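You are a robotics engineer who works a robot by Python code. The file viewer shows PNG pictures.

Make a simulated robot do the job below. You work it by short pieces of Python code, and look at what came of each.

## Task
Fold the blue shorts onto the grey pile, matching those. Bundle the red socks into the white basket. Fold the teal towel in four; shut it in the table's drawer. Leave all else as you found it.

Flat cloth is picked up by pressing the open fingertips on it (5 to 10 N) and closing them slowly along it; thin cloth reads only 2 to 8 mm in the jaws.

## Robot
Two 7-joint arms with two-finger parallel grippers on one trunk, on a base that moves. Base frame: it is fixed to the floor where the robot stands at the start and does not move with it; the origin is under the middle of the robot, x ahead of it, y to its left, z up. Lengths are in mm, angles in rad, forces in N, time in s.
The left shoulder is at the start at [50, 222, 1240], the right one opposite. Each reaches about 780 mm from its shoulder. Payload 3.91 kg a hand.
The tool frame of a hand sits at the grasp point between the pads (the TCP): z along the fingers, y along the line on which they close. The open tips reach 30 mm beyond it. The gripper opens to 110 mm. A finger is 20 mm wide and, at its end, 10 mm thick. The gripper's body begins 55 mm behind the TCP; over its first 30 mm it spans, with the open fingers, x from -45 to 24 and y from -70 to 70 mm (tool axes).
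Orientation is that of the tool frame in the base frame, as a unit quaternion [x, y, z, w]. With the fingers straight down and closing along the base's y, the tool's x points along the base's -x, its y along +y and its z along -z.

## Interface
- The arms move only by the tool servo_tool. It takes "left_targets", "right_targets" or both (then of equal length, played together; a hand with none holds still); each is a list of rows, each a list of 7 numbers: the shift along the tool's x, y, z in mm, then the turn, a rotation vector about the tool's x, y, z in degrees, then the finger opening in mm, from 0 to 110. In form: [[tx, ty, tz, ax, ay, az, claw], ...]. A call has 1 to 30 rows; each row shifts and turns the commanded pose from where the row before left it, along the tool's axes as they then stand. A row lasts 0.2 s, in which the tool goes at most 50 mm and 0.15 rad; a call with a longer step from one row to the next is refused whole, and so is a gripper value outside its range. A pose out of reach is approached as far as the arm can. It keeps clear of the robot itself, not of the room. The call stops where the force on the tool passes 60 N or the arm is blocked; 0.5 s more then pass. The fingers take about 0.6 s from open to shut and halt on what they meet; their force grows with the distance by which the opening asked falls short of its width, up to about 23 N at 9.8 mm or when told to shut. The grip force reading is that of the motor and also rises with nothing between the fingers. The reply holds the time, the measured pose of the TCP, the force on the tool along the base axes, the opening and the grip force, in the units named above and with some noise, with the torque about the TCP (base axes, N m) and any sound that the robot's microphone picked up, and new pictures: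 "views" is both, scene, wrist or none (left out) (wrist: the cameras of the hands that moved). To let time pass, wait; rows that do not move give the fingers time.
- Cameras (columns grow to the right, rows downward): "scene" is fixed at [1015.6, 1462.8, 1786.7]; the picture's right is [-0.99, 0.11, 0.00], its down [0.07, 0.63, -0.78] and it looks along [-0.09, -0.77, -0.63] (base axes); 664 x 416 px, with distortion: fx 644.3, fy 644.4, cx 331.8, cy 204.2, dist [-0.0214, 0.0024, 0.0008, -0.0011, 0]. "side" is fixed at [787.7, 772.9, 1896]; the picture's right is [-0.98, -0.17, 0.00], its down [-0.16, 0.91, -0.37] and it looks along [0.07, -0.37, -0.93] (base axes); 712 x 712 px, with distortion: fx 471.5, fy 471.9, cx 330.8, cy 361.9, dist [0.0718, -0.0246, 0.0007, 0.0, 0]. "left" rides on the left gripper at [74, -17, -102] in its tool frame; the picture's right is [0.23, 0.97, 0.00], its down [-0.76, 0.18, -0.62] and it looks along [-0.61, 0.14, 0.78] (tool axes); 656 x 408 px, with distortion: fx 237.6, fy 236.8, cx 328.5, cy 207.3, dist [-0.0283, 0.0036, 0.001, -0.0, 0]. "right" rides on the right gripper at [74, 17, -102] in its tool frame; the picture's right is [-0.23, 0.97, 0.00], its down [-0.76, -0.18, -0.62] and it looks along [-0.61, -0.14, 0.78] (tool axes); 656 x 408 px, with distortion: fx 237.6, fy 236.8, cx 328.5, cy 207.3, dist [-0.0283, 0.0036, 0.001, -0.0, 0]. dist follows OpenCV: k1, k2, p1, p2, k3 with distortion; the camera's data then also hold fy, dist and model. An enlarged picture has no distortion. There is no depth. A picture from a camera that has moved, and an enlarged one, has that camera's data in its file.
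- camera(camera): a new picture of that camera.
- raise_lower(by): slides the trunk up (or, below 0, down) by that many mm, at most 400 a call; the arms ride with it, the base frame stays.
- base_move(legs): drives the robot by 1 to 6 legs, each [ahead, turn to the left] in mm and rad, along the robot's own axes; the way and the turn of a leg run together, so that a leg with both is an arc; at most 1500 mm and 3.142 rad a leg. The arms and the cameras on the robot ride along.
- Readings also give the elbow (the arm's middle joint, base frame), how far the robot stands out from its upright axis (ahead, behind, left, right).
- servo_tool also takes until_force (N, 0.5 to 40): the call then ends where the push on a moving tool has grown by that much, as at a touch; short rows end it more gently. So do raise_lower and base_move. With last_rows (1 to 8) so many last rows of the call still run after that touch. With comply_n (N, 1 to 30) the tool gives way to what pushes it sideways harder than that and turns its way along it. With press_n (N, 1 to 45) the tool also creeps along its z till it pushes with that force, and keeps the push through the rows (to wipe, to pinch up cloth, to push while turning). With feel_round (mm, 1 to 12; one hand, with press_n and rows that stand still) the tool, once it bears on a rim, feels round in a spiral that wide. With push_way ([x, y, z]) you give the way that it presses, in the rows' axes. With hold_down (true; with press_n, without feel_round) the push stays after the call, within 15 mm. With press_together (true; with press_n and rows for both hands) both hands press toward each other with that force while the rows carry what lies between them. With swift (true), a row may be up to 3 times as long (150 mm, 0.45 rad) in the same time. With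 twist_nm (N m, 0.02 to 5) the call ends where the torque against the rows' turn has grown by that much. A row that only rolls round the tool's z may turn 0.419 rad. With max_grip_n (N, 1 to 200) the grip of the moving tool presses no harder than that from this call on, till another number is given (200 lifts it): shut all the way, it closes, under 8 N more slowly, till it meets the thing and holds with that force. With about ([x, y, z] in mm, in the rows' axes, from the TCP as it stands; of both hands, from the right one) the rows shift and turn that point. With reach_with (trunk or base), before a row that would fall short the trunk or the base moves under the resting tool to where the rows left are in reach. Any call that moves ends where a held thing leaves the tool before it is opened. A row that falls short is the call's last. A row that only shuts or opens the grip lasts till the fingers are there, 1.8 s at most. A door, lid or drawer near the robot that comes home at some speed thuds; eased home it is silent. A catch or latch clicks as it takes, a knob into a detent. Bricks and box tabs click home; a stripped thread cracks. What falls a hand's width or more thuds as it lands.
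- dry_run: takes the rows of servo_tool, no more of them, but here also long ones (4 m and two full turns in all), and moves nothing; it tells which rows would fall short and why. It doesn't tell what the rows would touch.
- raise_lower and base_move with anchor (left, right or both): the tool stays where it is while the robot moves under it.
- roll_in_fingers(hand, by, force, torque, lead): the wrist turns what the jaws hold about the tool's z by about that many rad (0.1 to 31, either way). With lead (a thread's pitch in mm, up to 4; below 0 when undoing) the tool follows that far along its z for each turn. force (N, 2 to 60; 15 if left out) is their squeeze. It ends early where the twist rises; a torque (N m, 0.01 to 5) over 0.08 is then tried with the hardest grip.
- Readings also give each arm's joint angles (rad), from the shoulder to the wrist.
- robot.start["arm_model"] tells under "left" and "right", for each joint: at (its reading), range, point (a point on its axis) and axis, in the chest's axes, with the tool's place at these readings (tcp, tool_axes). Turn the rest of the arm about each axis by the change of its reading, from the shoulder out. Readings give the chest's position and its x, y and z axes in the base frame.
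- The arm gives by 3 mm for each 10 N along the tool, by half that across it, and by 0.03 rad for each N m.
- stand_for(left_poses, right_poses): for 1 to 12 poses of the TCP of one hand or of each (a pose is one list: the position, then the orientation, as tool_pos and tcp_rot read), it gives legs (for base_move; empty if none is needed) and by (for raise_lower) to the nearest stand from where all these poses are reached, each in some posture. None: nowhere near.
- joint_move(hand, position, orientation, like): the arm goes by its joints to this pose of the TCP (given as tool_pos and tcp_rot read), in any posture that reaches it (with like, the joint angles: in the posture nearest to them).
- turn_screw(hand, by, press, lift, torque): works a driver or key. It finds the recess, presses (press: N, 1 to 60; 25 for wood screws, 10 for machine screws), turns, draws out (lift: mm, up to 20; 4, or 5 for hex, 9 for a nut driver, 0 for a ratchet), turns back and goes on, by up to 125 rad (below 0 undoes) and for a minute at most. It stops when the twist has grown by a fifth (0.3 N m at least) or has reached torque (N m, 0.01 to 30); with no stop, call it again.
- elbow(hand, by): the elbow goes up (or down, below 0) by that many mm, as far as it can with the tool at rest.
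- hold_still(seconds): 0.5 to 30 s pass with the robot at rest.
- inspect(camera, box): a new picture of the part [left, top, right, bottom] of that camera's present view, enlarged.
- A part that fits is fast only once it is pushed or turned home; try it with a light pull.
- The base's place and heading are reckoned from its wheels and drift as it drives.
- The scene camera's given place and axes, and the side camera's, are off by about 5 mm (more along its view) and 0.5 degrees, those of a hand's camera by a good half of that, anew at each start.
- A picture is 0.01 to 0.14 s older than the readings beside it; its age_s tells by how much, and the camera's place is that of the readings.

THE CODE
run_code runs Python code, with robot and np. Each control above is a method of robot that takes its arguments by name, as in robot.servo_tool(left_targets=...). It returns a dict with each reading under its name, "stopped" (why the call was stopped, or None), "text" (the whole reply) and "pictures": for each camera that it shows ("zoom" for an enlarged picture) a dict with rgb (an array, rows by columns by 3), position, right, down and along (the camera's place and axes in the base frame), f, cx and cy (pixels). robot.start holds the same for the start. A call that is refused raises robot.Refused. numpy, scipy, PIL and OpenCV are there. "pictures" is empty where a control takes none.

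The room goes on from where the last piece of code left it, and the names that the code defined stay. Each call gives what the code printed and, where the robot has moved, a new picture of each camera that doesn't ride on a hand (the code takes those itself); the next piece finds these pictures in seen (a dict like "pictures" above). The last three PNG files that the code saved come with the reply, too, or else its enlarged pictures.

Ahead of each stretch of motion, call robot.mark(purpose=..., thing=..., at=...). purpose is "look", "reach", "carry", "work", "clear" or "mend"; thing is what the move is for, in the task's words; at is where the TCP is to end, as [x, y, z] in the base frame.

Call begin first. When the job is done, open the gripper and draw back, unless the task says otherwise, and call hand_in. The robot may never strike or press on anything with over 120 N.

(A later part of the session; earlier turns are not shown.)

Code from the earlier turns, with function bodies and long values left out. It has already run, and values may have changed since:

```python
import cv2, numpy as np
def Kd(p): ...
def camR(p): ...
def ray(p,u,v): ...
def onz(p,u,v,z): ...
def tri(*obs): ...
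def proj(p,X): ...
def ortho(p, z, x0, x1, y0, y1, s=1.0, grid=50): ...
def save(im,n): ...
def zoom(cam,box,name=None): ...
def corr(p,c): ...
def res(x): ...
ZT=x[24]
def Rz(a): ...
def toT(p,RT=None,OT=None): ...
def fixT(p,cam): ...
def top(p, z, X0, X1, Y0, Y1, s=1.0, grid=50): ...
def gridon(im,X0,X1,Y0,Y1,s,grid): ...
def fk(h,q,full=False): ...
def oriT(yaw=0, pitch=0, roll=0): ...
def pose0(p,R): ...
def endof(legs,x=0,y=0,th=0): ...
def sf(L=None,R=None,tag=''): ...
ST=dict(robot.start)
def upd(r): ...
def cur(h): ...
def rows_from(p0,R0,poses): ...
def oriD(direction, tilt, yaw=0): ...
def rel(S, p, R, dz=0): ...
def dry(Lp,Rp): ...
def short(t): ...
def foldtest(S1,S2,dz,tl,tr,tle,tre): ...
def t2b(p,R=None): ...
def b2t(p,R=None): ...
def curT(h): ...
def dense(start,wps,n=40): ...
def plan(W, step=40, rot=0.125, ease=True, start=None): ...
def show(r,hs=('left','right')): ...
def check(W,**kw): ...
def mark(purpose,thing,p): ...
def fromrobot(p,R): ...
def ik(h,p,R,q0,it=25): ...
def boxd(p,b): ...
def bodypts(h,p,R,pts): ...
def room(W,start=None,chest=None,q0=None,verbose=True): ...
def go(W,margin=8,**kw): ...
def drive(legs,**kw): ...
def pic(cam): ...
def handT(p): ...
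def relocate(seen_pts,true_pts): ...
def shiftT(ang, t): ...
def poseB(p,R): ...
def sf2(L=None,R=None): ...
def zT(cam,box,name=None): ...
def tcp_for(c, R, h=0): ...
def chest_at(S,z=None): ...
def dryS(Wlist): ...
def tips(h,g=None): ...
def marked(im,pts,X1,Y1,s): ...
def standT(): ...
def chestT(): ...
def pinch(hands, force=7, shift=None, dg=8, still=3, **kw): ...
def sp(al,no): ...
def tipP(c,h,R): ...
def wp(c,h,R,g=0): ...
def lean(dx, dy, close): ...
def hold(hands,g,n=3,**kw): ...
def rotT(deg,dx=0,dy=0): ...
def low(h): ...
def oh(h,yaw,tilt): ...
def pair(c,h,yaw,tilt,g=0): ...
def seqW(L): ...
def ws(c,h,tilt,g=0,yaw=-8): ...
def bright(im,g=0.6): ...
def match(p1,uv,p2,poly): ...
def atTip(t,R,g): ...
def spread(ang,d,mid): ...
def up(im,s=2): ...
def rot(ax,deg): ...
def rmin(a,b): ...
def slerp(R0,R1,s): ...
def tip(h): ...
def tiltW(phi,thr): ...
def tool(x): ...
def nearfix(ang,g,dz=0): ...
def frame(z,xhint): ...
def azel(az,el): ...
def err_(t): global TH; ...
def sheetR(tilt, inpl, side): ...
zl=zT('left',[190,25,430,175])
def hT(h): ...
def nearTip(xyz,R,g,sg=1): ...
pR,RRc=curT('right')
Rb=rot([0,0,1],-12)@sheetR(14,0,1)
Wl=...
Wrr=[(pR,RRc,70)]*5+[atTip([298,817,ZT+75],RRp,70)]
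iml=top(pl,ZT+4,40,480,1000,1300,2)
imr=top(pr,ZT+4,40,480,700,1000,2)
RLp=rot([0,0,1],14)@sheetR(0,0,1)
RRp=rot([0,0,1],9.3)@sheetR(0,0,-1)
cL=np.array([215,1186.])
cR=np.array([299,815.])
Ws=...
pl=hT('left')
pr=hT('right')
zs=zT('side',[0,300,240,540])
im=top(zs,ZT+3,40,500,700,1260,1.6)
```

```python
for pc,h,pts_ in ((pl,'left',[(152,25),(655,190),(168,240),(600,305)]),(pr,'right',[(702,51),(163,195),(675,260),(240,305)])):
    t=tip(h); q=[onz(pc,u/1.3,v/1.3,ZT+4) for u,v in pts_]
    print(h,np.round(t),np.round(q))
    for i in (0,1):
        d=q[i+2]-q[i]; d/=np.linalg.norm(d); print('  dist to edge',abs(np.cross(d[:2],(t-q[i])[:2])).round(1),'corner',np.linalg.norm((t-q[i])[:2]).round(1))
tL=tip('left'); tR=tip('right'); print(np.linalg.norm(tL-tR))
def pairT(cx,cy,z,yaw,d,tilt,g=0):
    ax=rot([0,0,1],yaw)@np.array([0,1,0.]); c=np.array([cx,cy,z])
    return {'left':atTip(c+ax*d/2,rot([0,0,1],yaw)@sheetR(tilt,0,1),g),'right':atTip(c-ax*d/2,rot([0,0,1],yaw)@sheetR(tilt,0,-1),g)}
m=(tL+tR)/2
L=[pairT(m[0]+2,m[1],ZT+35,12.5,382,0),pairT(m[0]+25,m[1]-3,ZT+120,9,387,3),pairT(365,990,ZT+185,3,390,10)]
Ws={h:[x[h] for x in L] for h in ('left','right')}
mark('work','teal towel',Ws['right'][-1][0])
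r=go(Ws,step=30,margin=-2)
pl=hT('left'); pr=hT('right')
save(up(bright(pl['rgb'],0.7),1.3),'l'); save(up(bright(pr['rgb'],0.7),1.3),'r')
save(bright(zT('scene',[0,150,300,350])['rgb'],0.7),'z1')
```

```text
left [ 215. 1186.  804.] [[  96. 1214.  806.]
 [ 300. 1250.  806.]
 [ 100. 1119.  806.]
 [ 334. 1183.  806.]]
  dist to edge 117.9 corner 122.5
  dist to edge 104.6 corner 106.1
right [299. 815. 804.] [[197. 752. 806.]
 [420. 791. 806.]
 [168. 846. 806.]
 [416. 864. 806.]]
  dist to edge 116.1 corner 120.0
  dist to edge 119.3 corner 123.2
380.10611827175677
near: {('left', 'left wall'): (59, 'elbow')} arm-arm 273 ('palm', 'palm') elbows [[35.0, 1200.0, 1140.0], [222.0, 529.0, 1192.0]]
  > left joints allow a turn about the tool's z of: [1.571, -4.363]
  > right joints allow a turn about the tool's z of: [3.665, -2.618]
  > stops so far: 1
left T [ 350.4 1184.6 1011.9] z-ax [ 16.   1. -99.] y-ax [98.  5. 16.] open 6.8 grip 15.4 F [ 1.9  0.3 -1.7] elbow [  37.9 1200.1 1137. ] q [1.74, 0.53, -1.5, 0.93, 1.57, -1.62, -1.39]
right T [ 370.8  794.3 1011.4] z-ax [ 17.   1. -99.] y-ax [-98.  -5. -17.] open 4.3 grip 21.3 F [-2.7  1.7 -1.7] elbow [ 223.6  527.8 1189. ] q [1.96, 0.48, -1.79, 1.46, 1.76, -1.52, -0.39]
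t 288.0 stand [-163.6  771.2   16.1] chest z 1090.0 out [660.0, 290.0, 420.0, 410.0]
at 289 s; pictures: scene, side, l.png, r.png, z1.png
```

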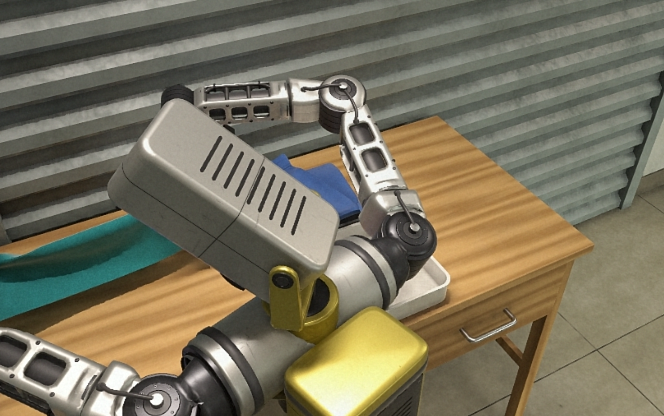

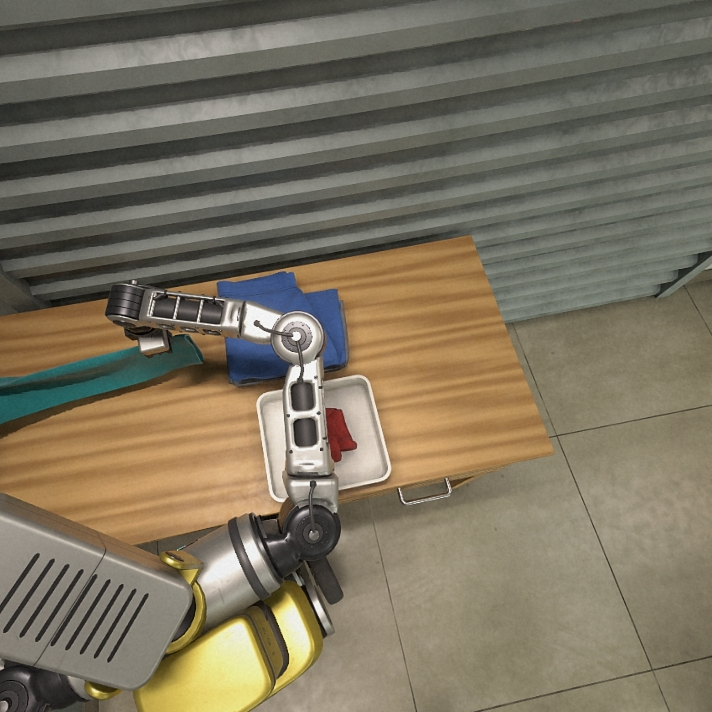

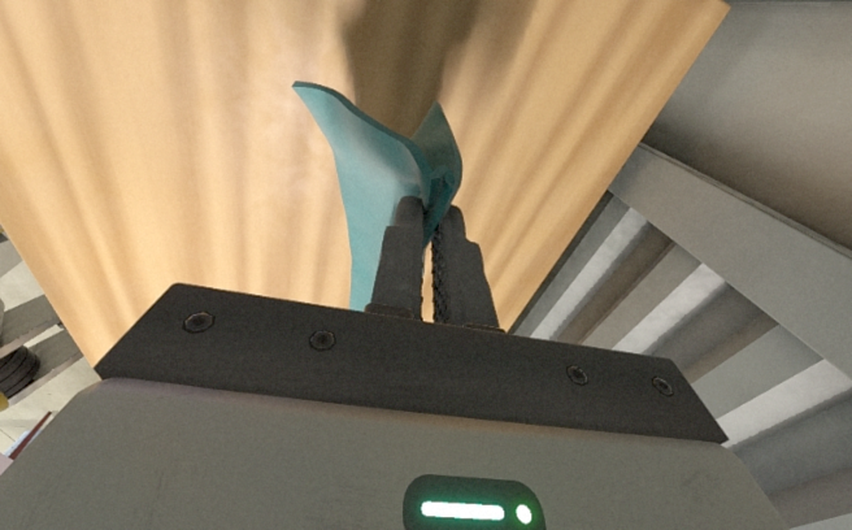

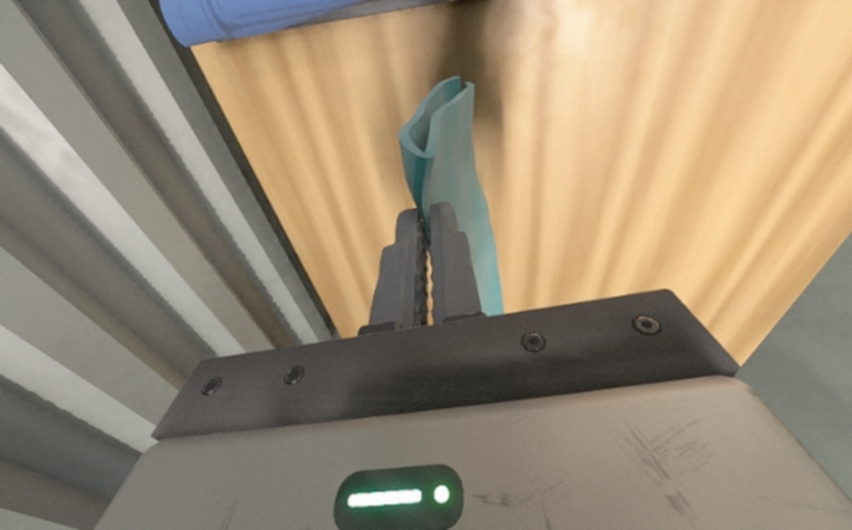

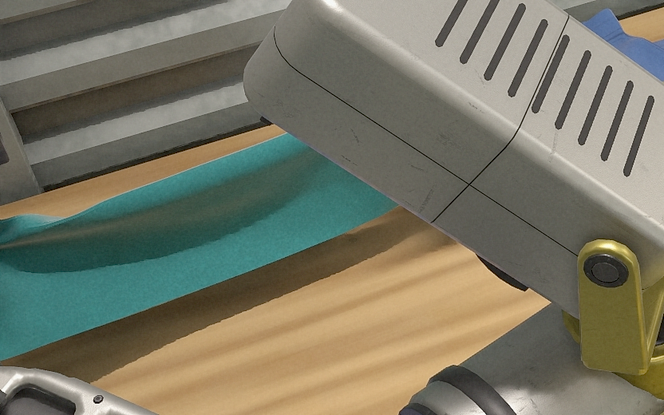

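```python
zh1=zT('scene',[400,250,600,375]); zh2=zT('side',[370,430,490,550])
save(bright(zh1['rgb'],0.7),'z1'); save(bright(zh2['rgb'],0.7),'z2')
zs=zT('side',[0,280,220,500]); save(bright(zs['rgb'],0.7),'z3')
```

```text
at 290 s; pictures: z1.png, z2.png, z3.png
```

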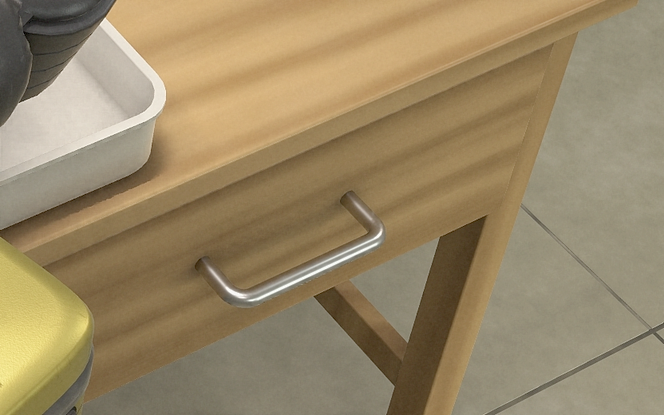

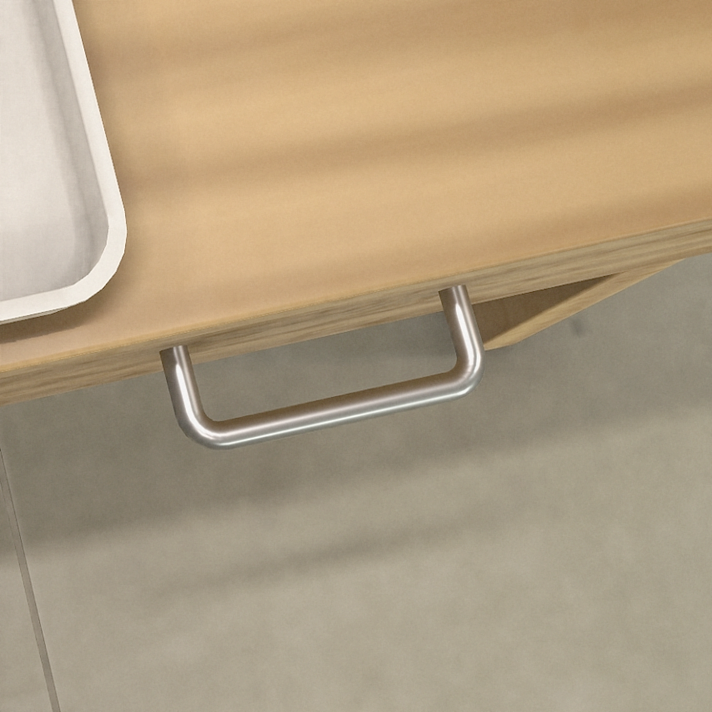

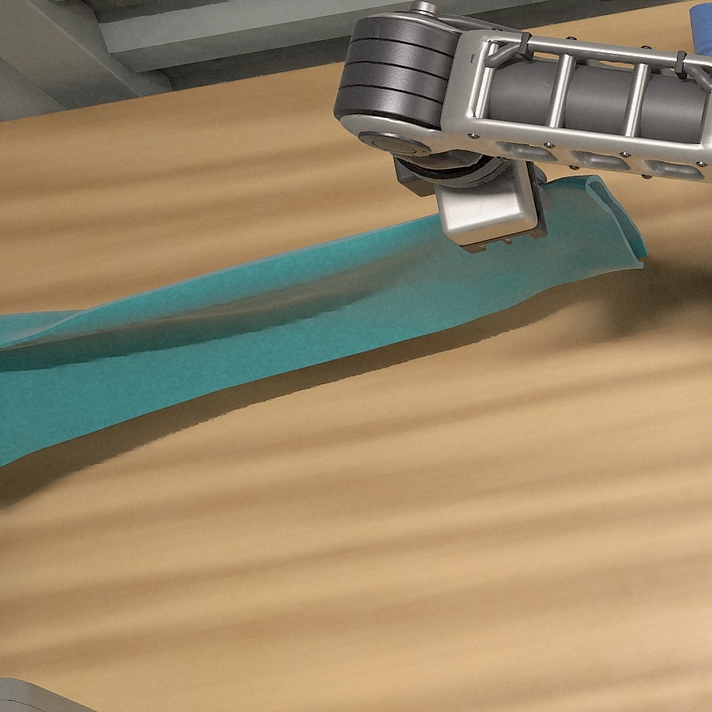

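```python
h1=tri((zh2,203,434),(zh1,238,299)); h2=tri((zh2,468,378),(zh1,377,237)); print('handle ends',h1,h2)
print('bar',match(zh2,(338,410),zh1,[(250,298),(370,242)]))
def onx(p_,u,v,x):
    d=ray(p_,u,v); d=np.ravel(d); o=np.array(p_['position']); return o+d*(x-o[0])/d[0]
for x in (0,10,20): print(x,'roots',np.round(onx(zh1,202,263,x)),np.round(onx(zh1,348,198,x)),'front corners',np.round(onx(zh1,487,215,x)),np.round(onx(zh1,553,42,x)))
print('B corner',tri((zs,643,267),(pr,470/1.3,84/1.3)),'A corner',tri((zs,648,258),(pr,457/1.3,77/1.3)))
L=[pairT(366,990,ZT+138,2,393,12),pairT(345,990,ZT+112,1,393,16),pairT(300,990,ZT+90,0,393,22),pairT(250,990,ZT+50,0,393,30),pairT(212,990,ZT+19,0,392,34),pairT(194,990,ZT+11,0,392,35)]
Ws={h:[x[h] for x in L] for h in ('left','right')}
mark('work','teal towel',Ws['right'][-1][0])
r=go(Ws,step=24,margin=2)
print(low('left'),low('right'))
pl=hT('left'); pr=hT('right')
save(up(bright(pl['rgb'],0.7),1.3),'l'); save(up(bright(pr['rgb'],0.7),1.3),'r')
zs=zT('side',[0,300,240,540])
im=top(zs,ZT+6,100,420,700,1260,1.6); save(bright(im,0.7),'t')
```

```text
handle ends (array([-31.7, 348.8, 700.9]), [0.4, 0.4]) (array([-32.6, 236. , 700.5]), [0.2, 0.2])
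bar (array([-34., 292., 701.]), 0.0, array([312., 269.]))
Traceback (most recent call last):
  File "code130", line 5, in <module>
    for x in (0,10,20): print(x,'roots',np.round(onx(zh1,202,263,x)),np.round(onx(zh1,348,198,x)),'front corners',np.round(onx(zh1,487,215,x)),np.round(onx(zh1,553,42,x)))
                                                 ~~~^^^^^^^^^^^^^^^
  File "code130", line 4, in onx
    d=ray(p_,u,v); d=np.ravel(d); o=np.array(p_['position']); return o+d*(x-o[0])/d[0]
                                                                     ~^~~~~~~~~~~~~~~~
ValueError: operands could not be broadcast together with shapes (3,) (6,)
at 290 s; pictures: none, as the robot has not moved
```

```python
def onx(p_,u,v,x):
    o,d=ray(p_,u,v); return o+d*(x-o[0])/d[0]
for x in (0,10,20): print(x,'roots',np.round(onx(zh1,202,263,x)),np.round(onx(zh1,348,198,x)),'front corners',np.round(onx(zh1,487,215,x)),np.round(onx(zh1,553,42,x)))
print('B corner',tri((zs,643,267),(pr,470/1.3,84/1.3)),'A corner',tri((zs,648,258),(pr,457/1.3,77/1.3)))
L=[pairT(366,990,ZT+138,2,393,12),pairT(345,990,ZT+112,1,393,16),pairT(300,990,ZT+90,0,393,22),pairT(250,990,ZT+50,0,393,30),pairT(212,990,ZT+19,0,392,34),pairT(194,990,ZT+11,0,392,35)]
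Ws={h:[x[h] for x in L] for h in ('left','right')}
mark('work','teal towel',Ws['right'][-1][0])
r=go(Ws,step=24,margin=2)
print(low('left'),low('right'))
pl=hT('left'); pr=hT('right')
save(up(bright(pl['rgb'],0.7),1.3),'l'); save(up(bright(pr['rgb'],0.7),1.3),'r')
zs=zT('side',[0,300,240,540])
im=top(zs,ZT+6,100,420,700,1260,1.6); save(bright(im,0.7),'t')
```

```text
0 roots [  0. 355. 706.] [  0. 235. 705.] front corners [  0.  86. 608.] [  0.  75. 778.]
10 roots [ 10. 345. 690.] [ 10. 223. 689.] front corners [ 10.  72. 591.] [ 10.  61. 763.]
20 roots [ 20. 335. 673.] [ 20. 211. 673.] front corners [ 20.  58. 573.] [ 20.  47. 748.]
B corner (array([357.4, 755.1, 870.9]), [0.1, 0.1]) A corner (array([366. , 751.1, 865.9]), [0.6, 0.6])
near: {('left', 'left wall'): (34, 'elbow'), ('left', 'table'): (34, 'hand'), ('right', 'table'): (34, 'hand')} arm-arm 282 ('palm', 'palm') elbows [[-188.0, 1296.0, 1069.0], [239.0, 609.0, 1134.0]]
  > left joints allow a turn about the tool's z of: [2.094, -4.014]
  > right joints allow a turn about the tool's z of: [2.443, -3.491]
  > stops so far: 1
left T [ 177.7 1186.7  836.6] z-ax [ 58.  -0. -82.] y-ax [82. -1. 58.] open 6.8 grip 14.1 F [ 3.  -1.5 -0.5] elbow [-188.3 1295.1 1067. ] q [1.28, 1.38, -1.61, 2.11, 0.98, -0.79, -0.92]
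right T [176.6 794.1 836.6] z-ax [ 57.  -0. -82.] y-ax [-82.  -0. -57.] open 4.3 grip 22.2 F [ 3.   3.2 -0.4] elbow [ 240.6  604.6 1124. ] q [1.72, 0.22, -2.1, 2.31, 0.93, -1.58, 0.91]
t 293.2 stand [-163.4  771.1   16.1] chest z 1089.4 out [470.0, 290.0, 570.0, 340.0]
5.269517330889812 5.934117170392369
at 293 s; pictures: scene, side, l.png, r.png, t.png
```

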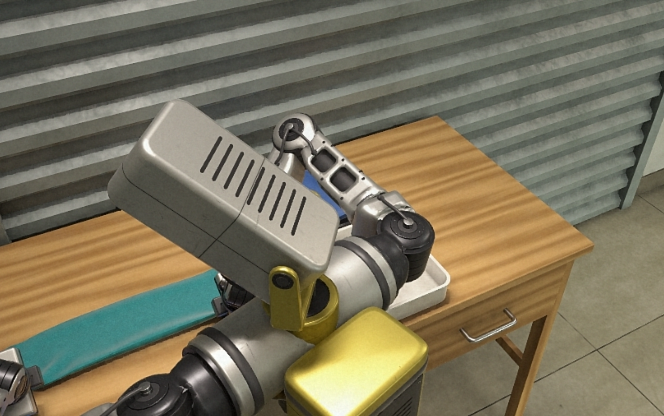

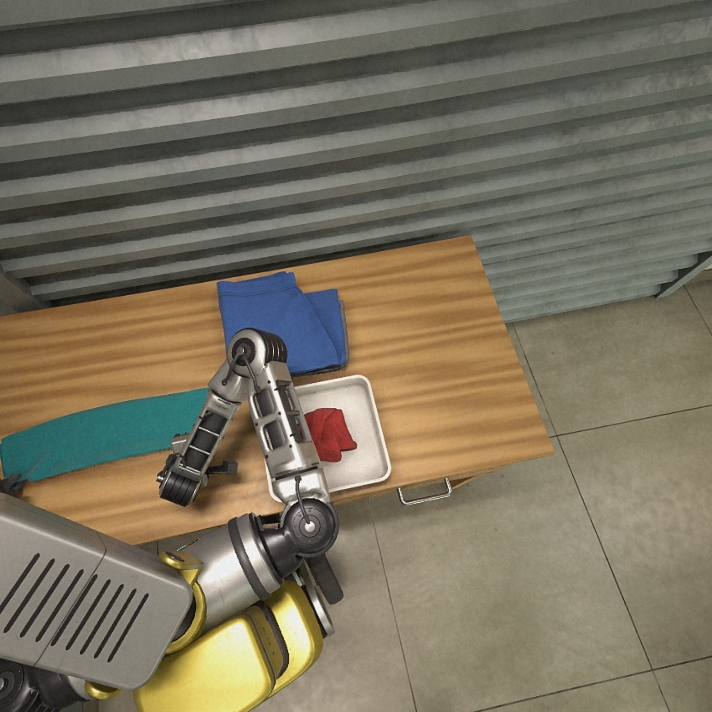

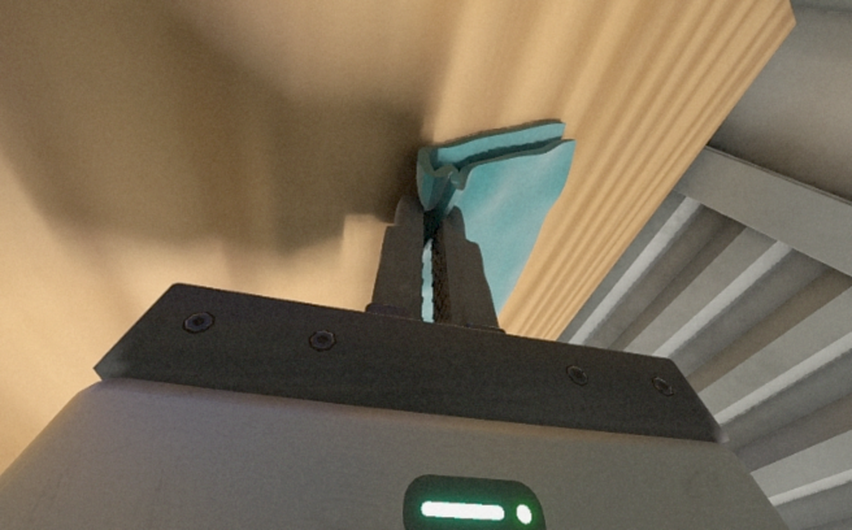

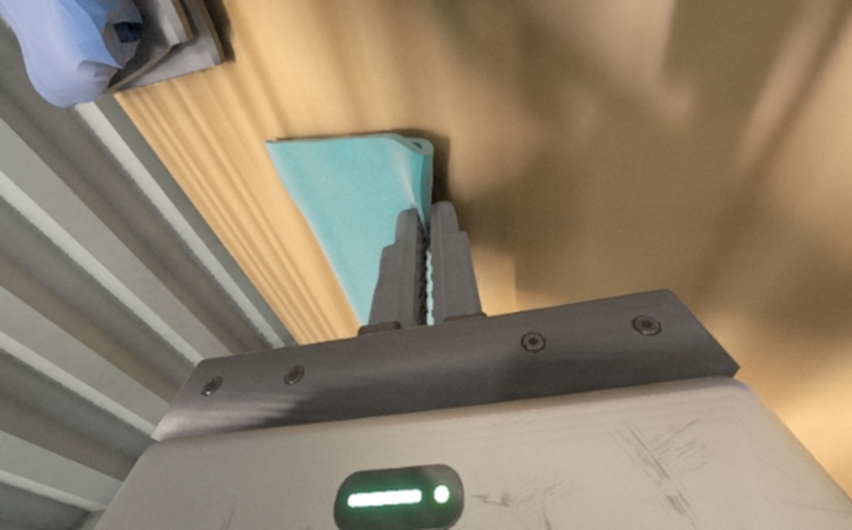

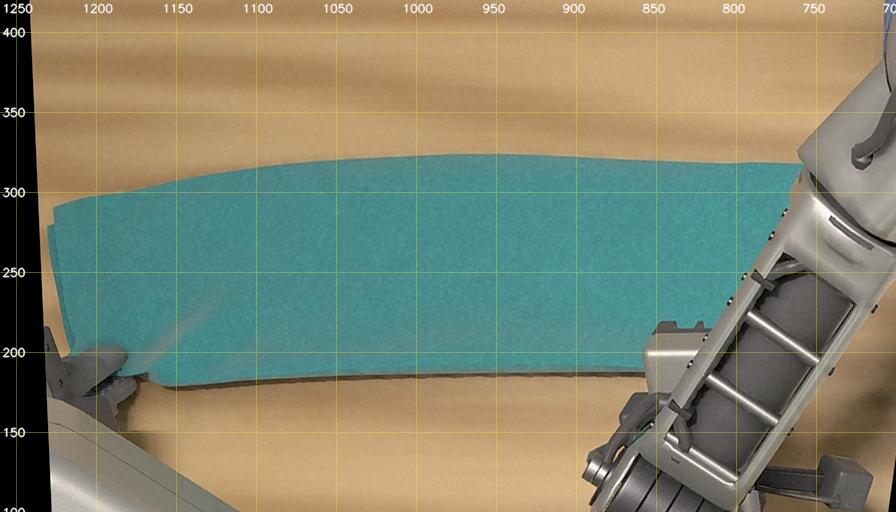

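```python
Ws={'left':[],'right':[]}
for h,sg,g,g0 in (('left',1,30,6.8),('right',-1,26,4.3)):
    p,R=curT(h); upv=R[:,1]*sg
    p1=p+upv*(g-g0)/2
    Ws[h].append((p1,R,g))
    Ws[h].append((p1-R[:,2]*22+np.array([-12,0,0]),R,g))
RP=frame([0,0,-1],[-1,0,0])
Rl=curT('left')[1]
Ws['left'].append(atTip([200,1115,ZT+85],slerp(Rl,RP,0.45),55)); Ws['left'].append(atTip([252,990,ZT+105],RP,72))
Rr=curT('right')[1]
RRr=rot([0,0,1],40)@sheetR(48,0,-1)
Ws['right'].append((np.array([205,745,925.]),slerp(Rr,RRr,0.35),32)); Ws['right'].append((np.array([290,640,990.]),RRr,36))
mark('clear','teal towel',Ws['left'][-1][0])
r=go(Ws,step=32,rot=0.14,margin=2)
pl=hT('left')
save(up(bright(pl['rgb'],0.7),1.3),'l')
zs=zT('side',[0,300,240,540])
im=top(zs,ZT+6,100,420,700,1260,1.6); save(bright(im,0.7),'t')
im=top(pl,ZT+6,100,420,700,1260,1.6); save(bright(im,0.7),'t2')
```

```text
near: {('left', 'left wall'): (34, 'elbow')} arm-arm 240 ('hand', 'hand') elbows [[51.0, 1191.0, 1078.0], [52.0, 293.0, 1092.0]]
DRY: right hand would fall short: row 6, 7, 8, 9, 10, 11, 12, 13, 14, 15 (row 6: joint 4 at its end (1 is at the shoulder); short by 8.0 mm and 0.017 rad; another posture of the arm reaches the last pose)
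Traceback (most recent call last):
  File "code132", line 14, in <module>
    r=go(Ws,step=32,rot=0.14,margin=2)
  File "code15", line 48, in go
    return _go(W,**kw)
  File "code14", line 48, in go
    if not force: raise RuntimeError('not in reach')
                  ^^^^^^^^^^^^^^^^^^^^^^^^^^^^^^^^^^
RuntimeError: not in reach
at 293 s; pictures: scene, side
```

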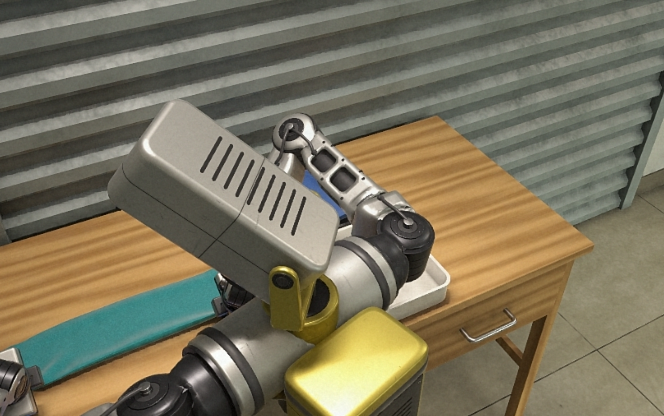

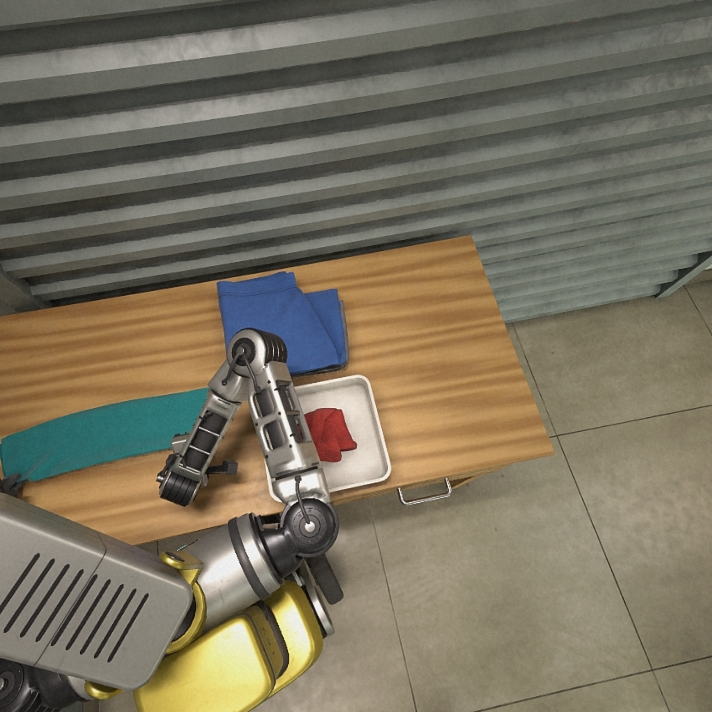

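```python
RRr=rot([0,0,1],38)@sheetR(42,0,-1)
Ws['right'][2]=(np.array([245,775,922.]),slerp(Rr,rot([0,0,1],12)@sheetR(28,0,-1),1),32)
Ws['right'][3]=(np.array([355,690,985.]),RRr,36)
mark('clear','teal towel',Ws['left'][-1][0])
r=go(Ws,step=32,rot=0.14,margin=2)
pl=hT('left')
save(up(bright(pl['rgb'],0.7),1.3),'l')
zs=zT('side',[0,300,240,540])
im=top(zs,ZT+6,100,420,700,1260,1.6); save(bright(im,0.7),'t')
im=top(pl,ZT+6,100,420,700,1260,1.6); save(bright(im,0.7),'t2')
```

```text
near: {('left', 'left wall'): (34, 'elbow')} arm-arm 202 ('hand', 'palm') elbows [[51.0, 1191.0, 1078.0], [137.0, 349.0, 1147.0]]
  > left joints allow a turn about the tool's z of: [3.84, -2.094]
  > right joints allow a turn about the tool's z of: [3.84, -2.269]
  > stops so far: 1
left T [252.5 990.8 937. ] z-ax [  -0.    0. -100.] y-ax [ -1. 100.   0.] open 71.6 grip 0.0 F [-0.1  2.8  0.3] elbow [  50.7 1191.3 1081. ] q [1.53, 0.49, -1.39, 1.62, 1.55, -1.73, 0.86]
right T [354.4 689.8 985.3] z-ax [ 53.  41. -74.] y-ax [-59. -46. -67.] open 36.6 grip 0.0 F [ 0.5  3.7 -0.3] elbow [ 136.   348.9 1147. ] q [2.08, 1.17, -2.02, 2.15, 1.27, -0.89, -0.83]
t 296.7 stand [-163.6  771.2   16.1] chest z 1088.8 out [520.0, 290.0, 410.0, 560.0]
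at 297 s; pictures: scene, side, l.png, t.png, t2.png
```

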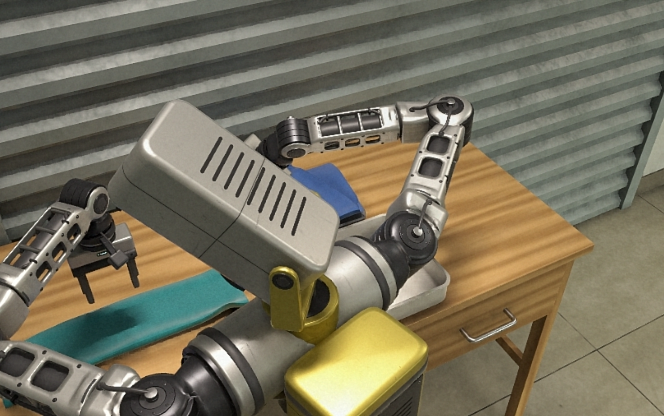

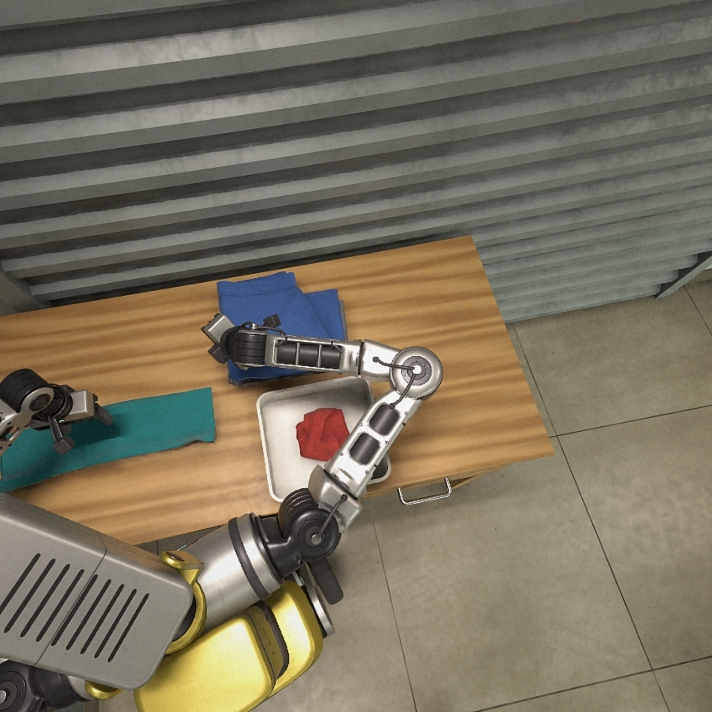

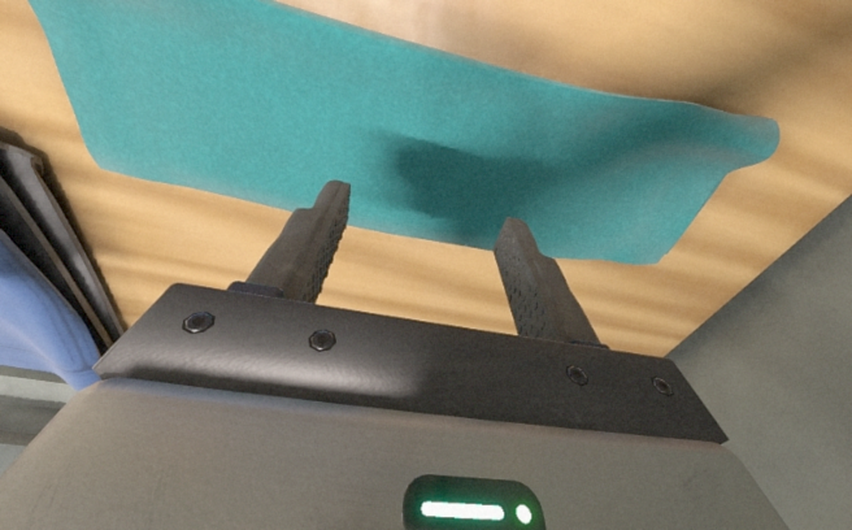

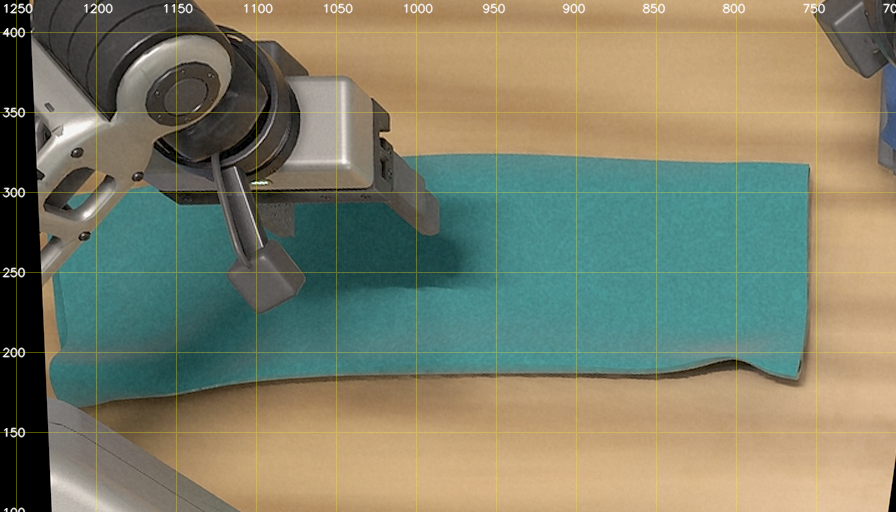

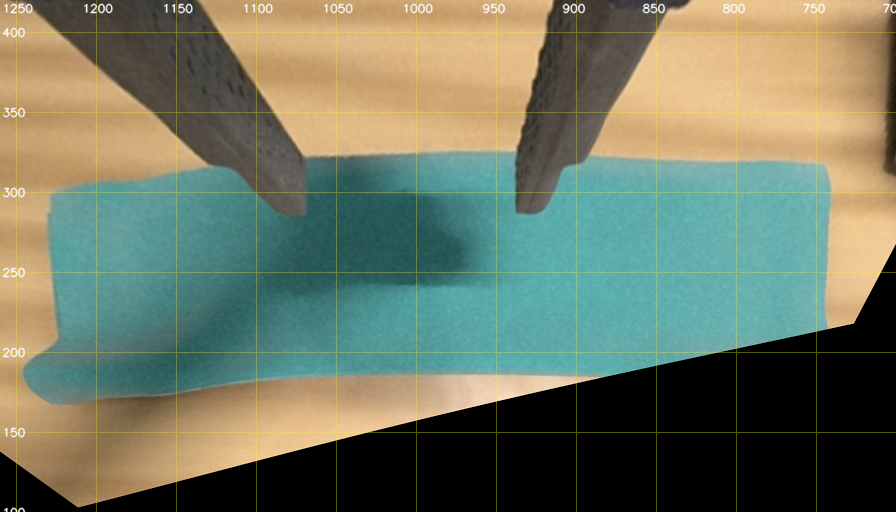

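```python
RP=rot([0,0,1],1)@frame([0,0,-1],[-1,0,0])
Ws={'left':[atTip([255,990,ZT+40],RP,72),atTip([255,990,ZT+13],RP,72)]}
mark('reach','teal towel',Ws['left'][-1][0])
r=go(Ws,step=28,margin=2)
r=pinch(['left'],force=9,dg=9)
pl=hT('left')
save(up(bright(pl['rgb'],0.7),1.3),'l')
zs=zT('side',[0,300,240,540])
im=top(zs,ZT+6,100,420,700,1260,1.6); save(bright(im,0.7),'t')
save(bright(zT('scene',[0,240,260,400])['rgb'],0.7),'z1')
```

```text
near: {} arm-arm 218 ('hand', 'hand') elbows [[46.0, 1190.0, 1039.0], [136.0, 349.0, 1147.0]]
  > left joints allow a turn about the tool's z of: [3.84, -2.094]
  > stops so far: 1
left T [255.1 990.1 844.2] z-ax [   0.   -0. -100.] y-ax [ -1. 100.  -0.] open 71.6 grip 0.0 F [-0.3 -0.1  0.5] elbow [  45.9 1189.8 1039. ] q [1.38, 0.49, -1.49, 1.61, 1.4, -1.56, 0.84]
t 298.1 stand [-163.4  771.2   16.1] chest z 1088.9 out [520.0, 290.0, 410.0, 560.0]
  > left_mean force: [-1.28, -0.27, 6.87]
  > right_mean force: [3.72, 0.88, -0.23]
  > left joints allow a turn about the tool's z of: [3.84, -2.269]
  > stops so far: 1
left T [255.7 988.2 836.8] z-ax [   1.   -0. -100.] y-ax [ -1. 100.  -0.] open 9.0 grip 22.8 F [-0.1 -3.5  8.8] elbow [  46.5 1188.5 1035. ] q [1.36, 0.48, -1.5, 1.6, 1.39, -1.55, 0.84]
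t 301.2 stand [-164.1  770.8   16.1] chest z 1088.9 out [520.0, 290.0, 400.0, 560.0]
left tip low z over table 4.8
at 301 s; pictures: scene, side, l.png, t.png, z1.png
```

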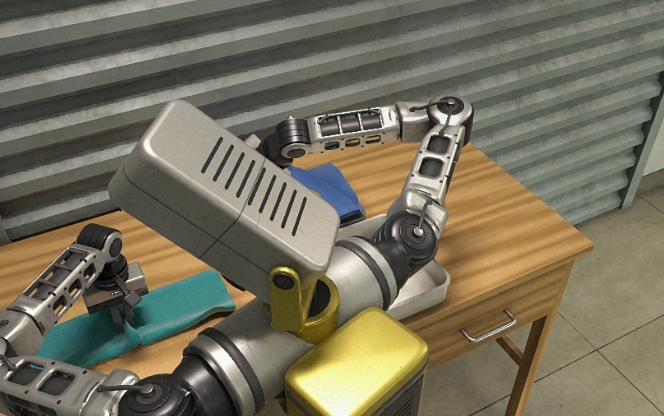

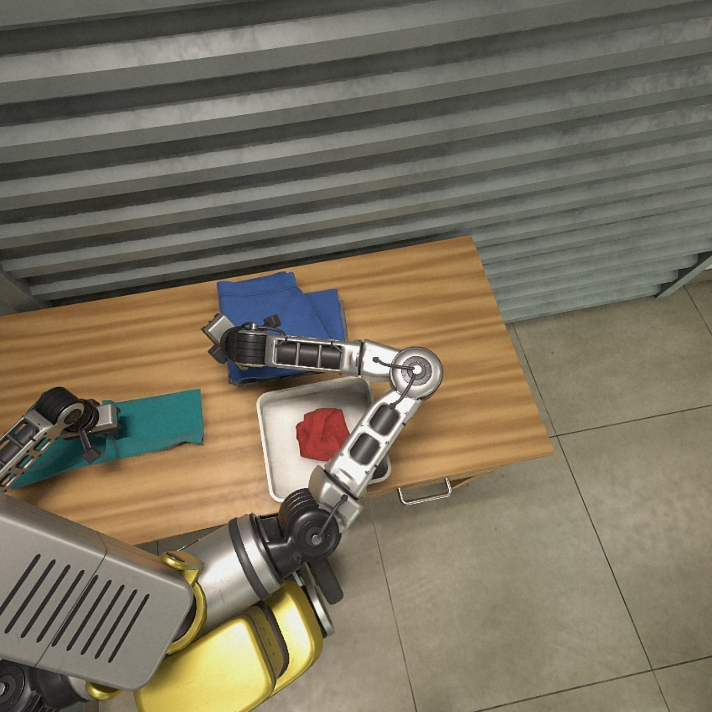

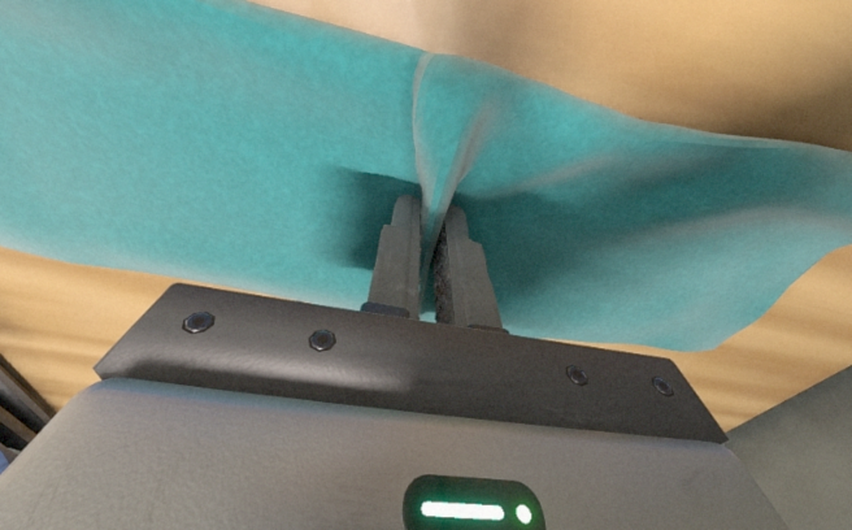

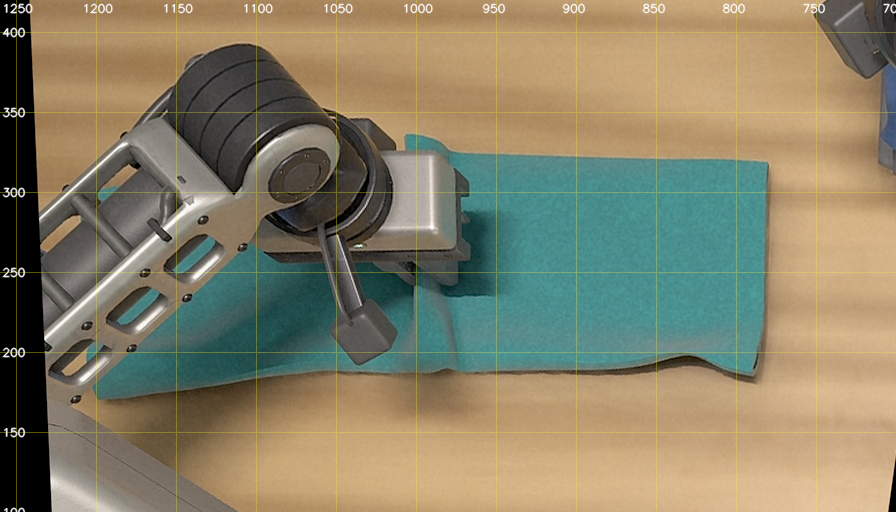

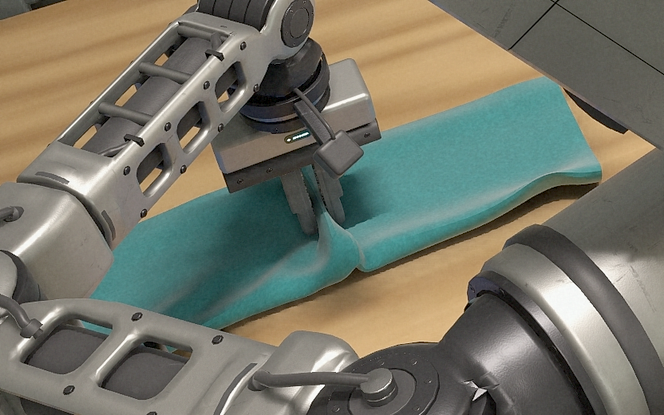

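```python
Ws={'left':[atTip([257,988,ZT+60],RP,0),atTip([300,990,ZT+250],RP,0)]}
print(room(Ws),check(Ws))
mark('work','teal towel',Ws['left'][-1][0])
r=go(Ws,step=32,margin=-2)
pl=hT('left')
save(up(bright(pl['rgb'],0.7),1.3),'l')
zs=zT('side',[0,300,180,480]); save(bright(zs['rgb'],0.7),'z2')
z1=zT('scene',[0,150,260,340]);save(bright(z1['rgb'],0.7),'z1')
```

```text
near: {} arm-arm 190 ('hand', 'hand') elbows [[77.0, 1136.0, 1161.0], [136.0, 349.0, 1147.0]]
(117, np.float64(190.14719293867665), {'left': array([ 1.8,  0.3, -1.3,  1.2,  1.7, -2. ,  0.7]), 'right': array([ 2.1,  1.2, -2. ,  2.2,  1.3, -0.9, -0.8])}) (8, 'every row is in reach')
near: {} arm-arm 190 ('hand', 'hand') elbows [[77.0, 1136.0, 1161.0], [136.0, 349.0, 1147.0]]
  > left joints allow a turn about the tool's z of: [3.665, -2.443]
  > stops so far: 1
left T [ 300.2  991.7 1076.8] z-ax [  -0.    0. -100.] y-ax [ -2. 100.   0.] open 8.4 grip 22.0 F [-0.6  0.7 -1.8] elbow [  67.5 1140.6 1184. ] q [1.9, 0.3, -1.49, 1.18, 1.8, -1.85, 0.66]
t 303.5 stand [-163.5  771.1   16.1] chest z 1089.8 out [560.0, 290.0, 360.0, 560.0]
at 304 s; pictures: scene, side, l.png, z2.png, z1.png
```

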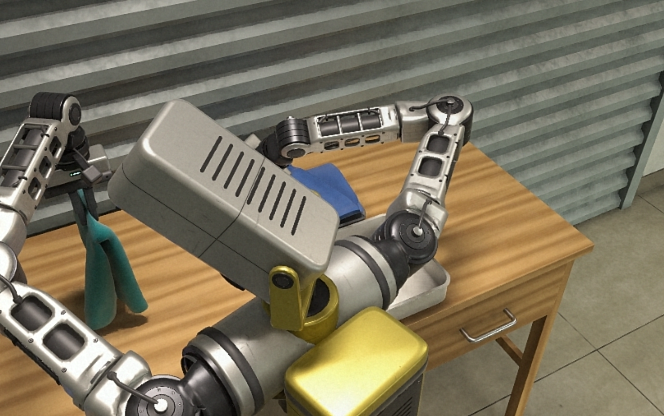

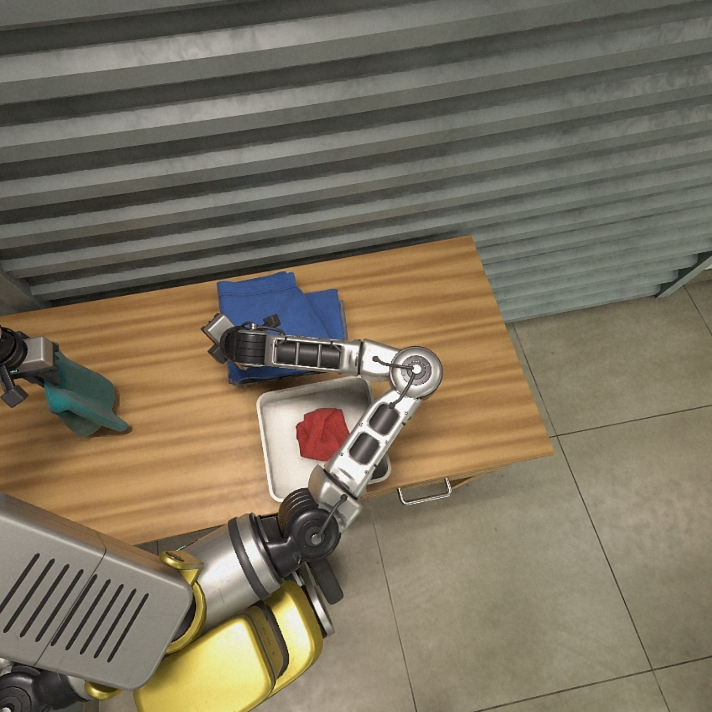

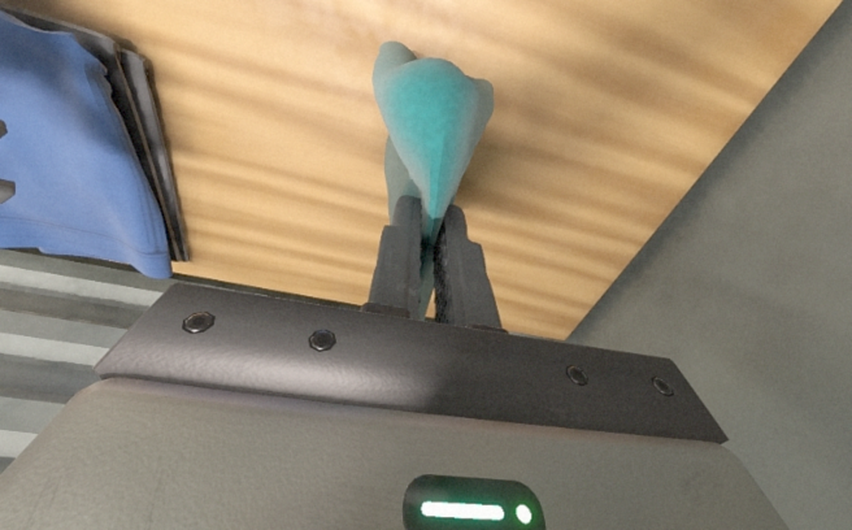

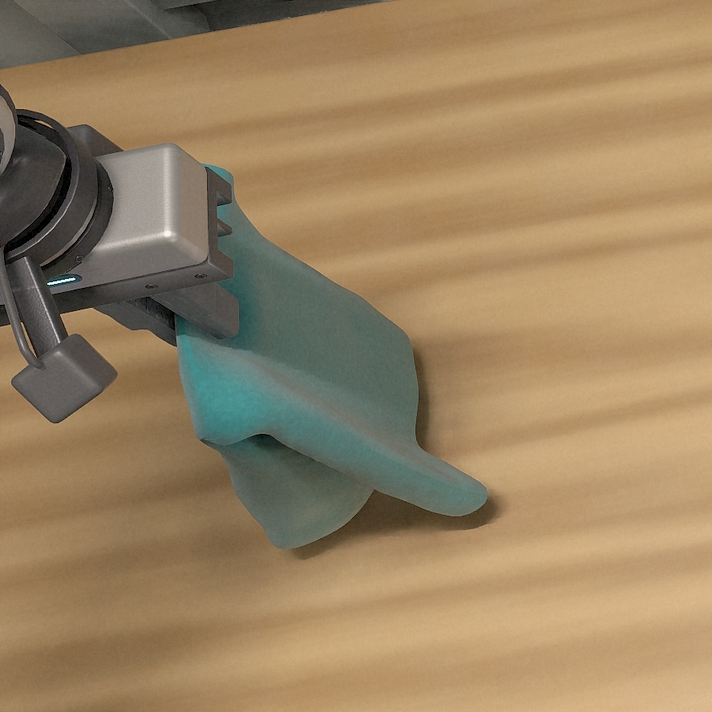

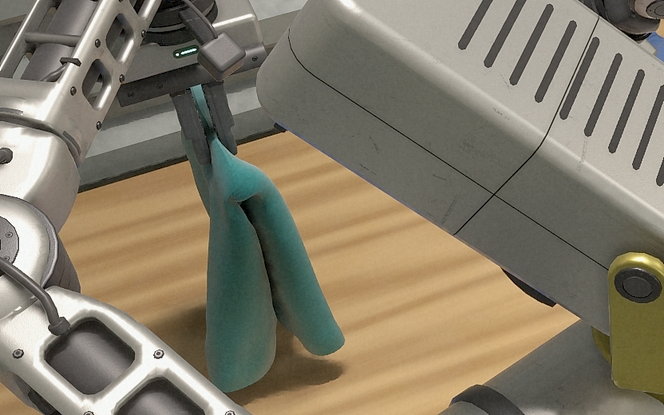

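```python
S0=standT(); legs=[[-120,np.radians(-40)],[80,np.radians(-44)]]
def after(S,legs,n=1):
    x,y,th=S[0],S[1],np.radians(S[2]); out=[]
    for d,a_ in legs:
        for i in range(12):
            th+=a_/24; x+=d/12*np.cos(th); y+=d/12*np.sin(th); th+=a_/24; out.append((x,y,np.degrees(th)))
    return out
path=after(S0,legs); S1=path[-1]; print(np.round(S1,1))
def carry(S,S2,p,R):
    Q=rot([0,0,1],S2[2]-S[2]); return Q@(np.array(p)-[S[0],S[1],0])+[S2[0],S2[1],0],Q@R
# left hand's waiting pose, given at the new stand
RLd=lambda tilt: rot([1,0,0],-tilt)@frame([0,0,-1],[-1,0,0])
print(np.round(RLd(25),2))
pw,Rw,_=atTip([70,400,1150],RLd(28),0)
pw0,Rw0=carry(S1,S0,pw,Rw); print('wait pose now',np.round(pw0),np.round(Rw0,2))
pL,RLc=curT('left')
WL={'left':[(pL+np.array([0,10,35]),slerp(RLc,Rw0,0.3),0),(pw0,Rw0,0)]}
o=room(WL); print(o,check(WL))
qL=o[2]['left']; qR=np.array(ST['right_joint angles'])
pR,RRc=curT('right'); pR1,RR1=carry(S0,S1,pR,RRc); print('right after',np.round(pR1),np.round(RR1[:,2],2))
eR=b2t(np.array(ST['right_elbow'])); print([tuple(np.round(carry(S0,S,eR if not isinstance(eR,tuple) else eR[0],np.eye(3))[0])) for S in path[3::4]])
print([tuple(np.round(carry(S0,S,pw0,np.eye(3))[0])) for S in path[3::4]])
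print(chest_at(S1),chestT())
```

```text
[-226.5  723.1  -67.9]
[[-1.   0.   0. ]
 [ 0.   0.9 -0.4]
 [ 0.  -0.4 -0.9]]
wait pose now [ 175. 1034. 1176.] [[-0.1 -0.9  0.5]
 [-1.   0.1 -0.1]
 [ 0.  -0.5 -0.9]]
near: {} arm-arm 210 ('hand', 'hand') elbows [[-70.0, 1248.0, 1214.0], [136.0, 349.0, 1148.0]]
(82, np.float64(210.12088440130316), {'left': array([ 2.2,  0.8, -1.4,  1.9,  1.9, -1.7,  2.3]), 'right': array([ 2.1,  1.2, -2. ,  2.2,  1.3, -0.9, -0.8])}) (14, 'every row is in reach')
right after [-253.  199.  985.] [ 0.5 -0.5 -0.7]
[(np.float64(-8.0), np.float64(285.0), np.float64(1148.0)), (np.float64(-164.0), np.float64(256.0), np.float64(1148.0)), (np.float64(-322.0), np.float64(264.0), np.float64(1148.0)), (np.float64(-428.0), np.float64(277.0), np.float64(1148.0)), (np.float64(-528.0), np.float64(317.0), np.float64(1148.0)), (np.float64(-614.0), np.float64(381.0), np.float64(1148.0))]
[(np.float64(187.0), np.float64(942.0), np.float64(1176.0)), (np.float64(177.0), np.float64(850.0), np.float64(1176.0)), (np.float64(147.0), np.float64(763.0), np.float64(1176.0)), (np.float64(152.0), np.float64(641.0), np.float64(1176.0)), (np.float64(125.0), np.float64(522.0), np.float64(1176.0)), (np.float64(70.0), np.float64(414.0), np.float64(1176.0))]
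(array([-226.5,  723.1, 1089.8]), array([[ 0.4,  0.9,  0. ],
       [-0.9,  0.4,  0. ],
       [ 0. ,  0. ,  1. ]])) (array([-163.5,  771.1, 1089.8]), array([[ 1. , -0.3,  0. ],
       [ 0.3,  1. ,  0. ],
       [ 0. ,  0. ,  1. ]]))
at 306 s; pictures: scene, side
```

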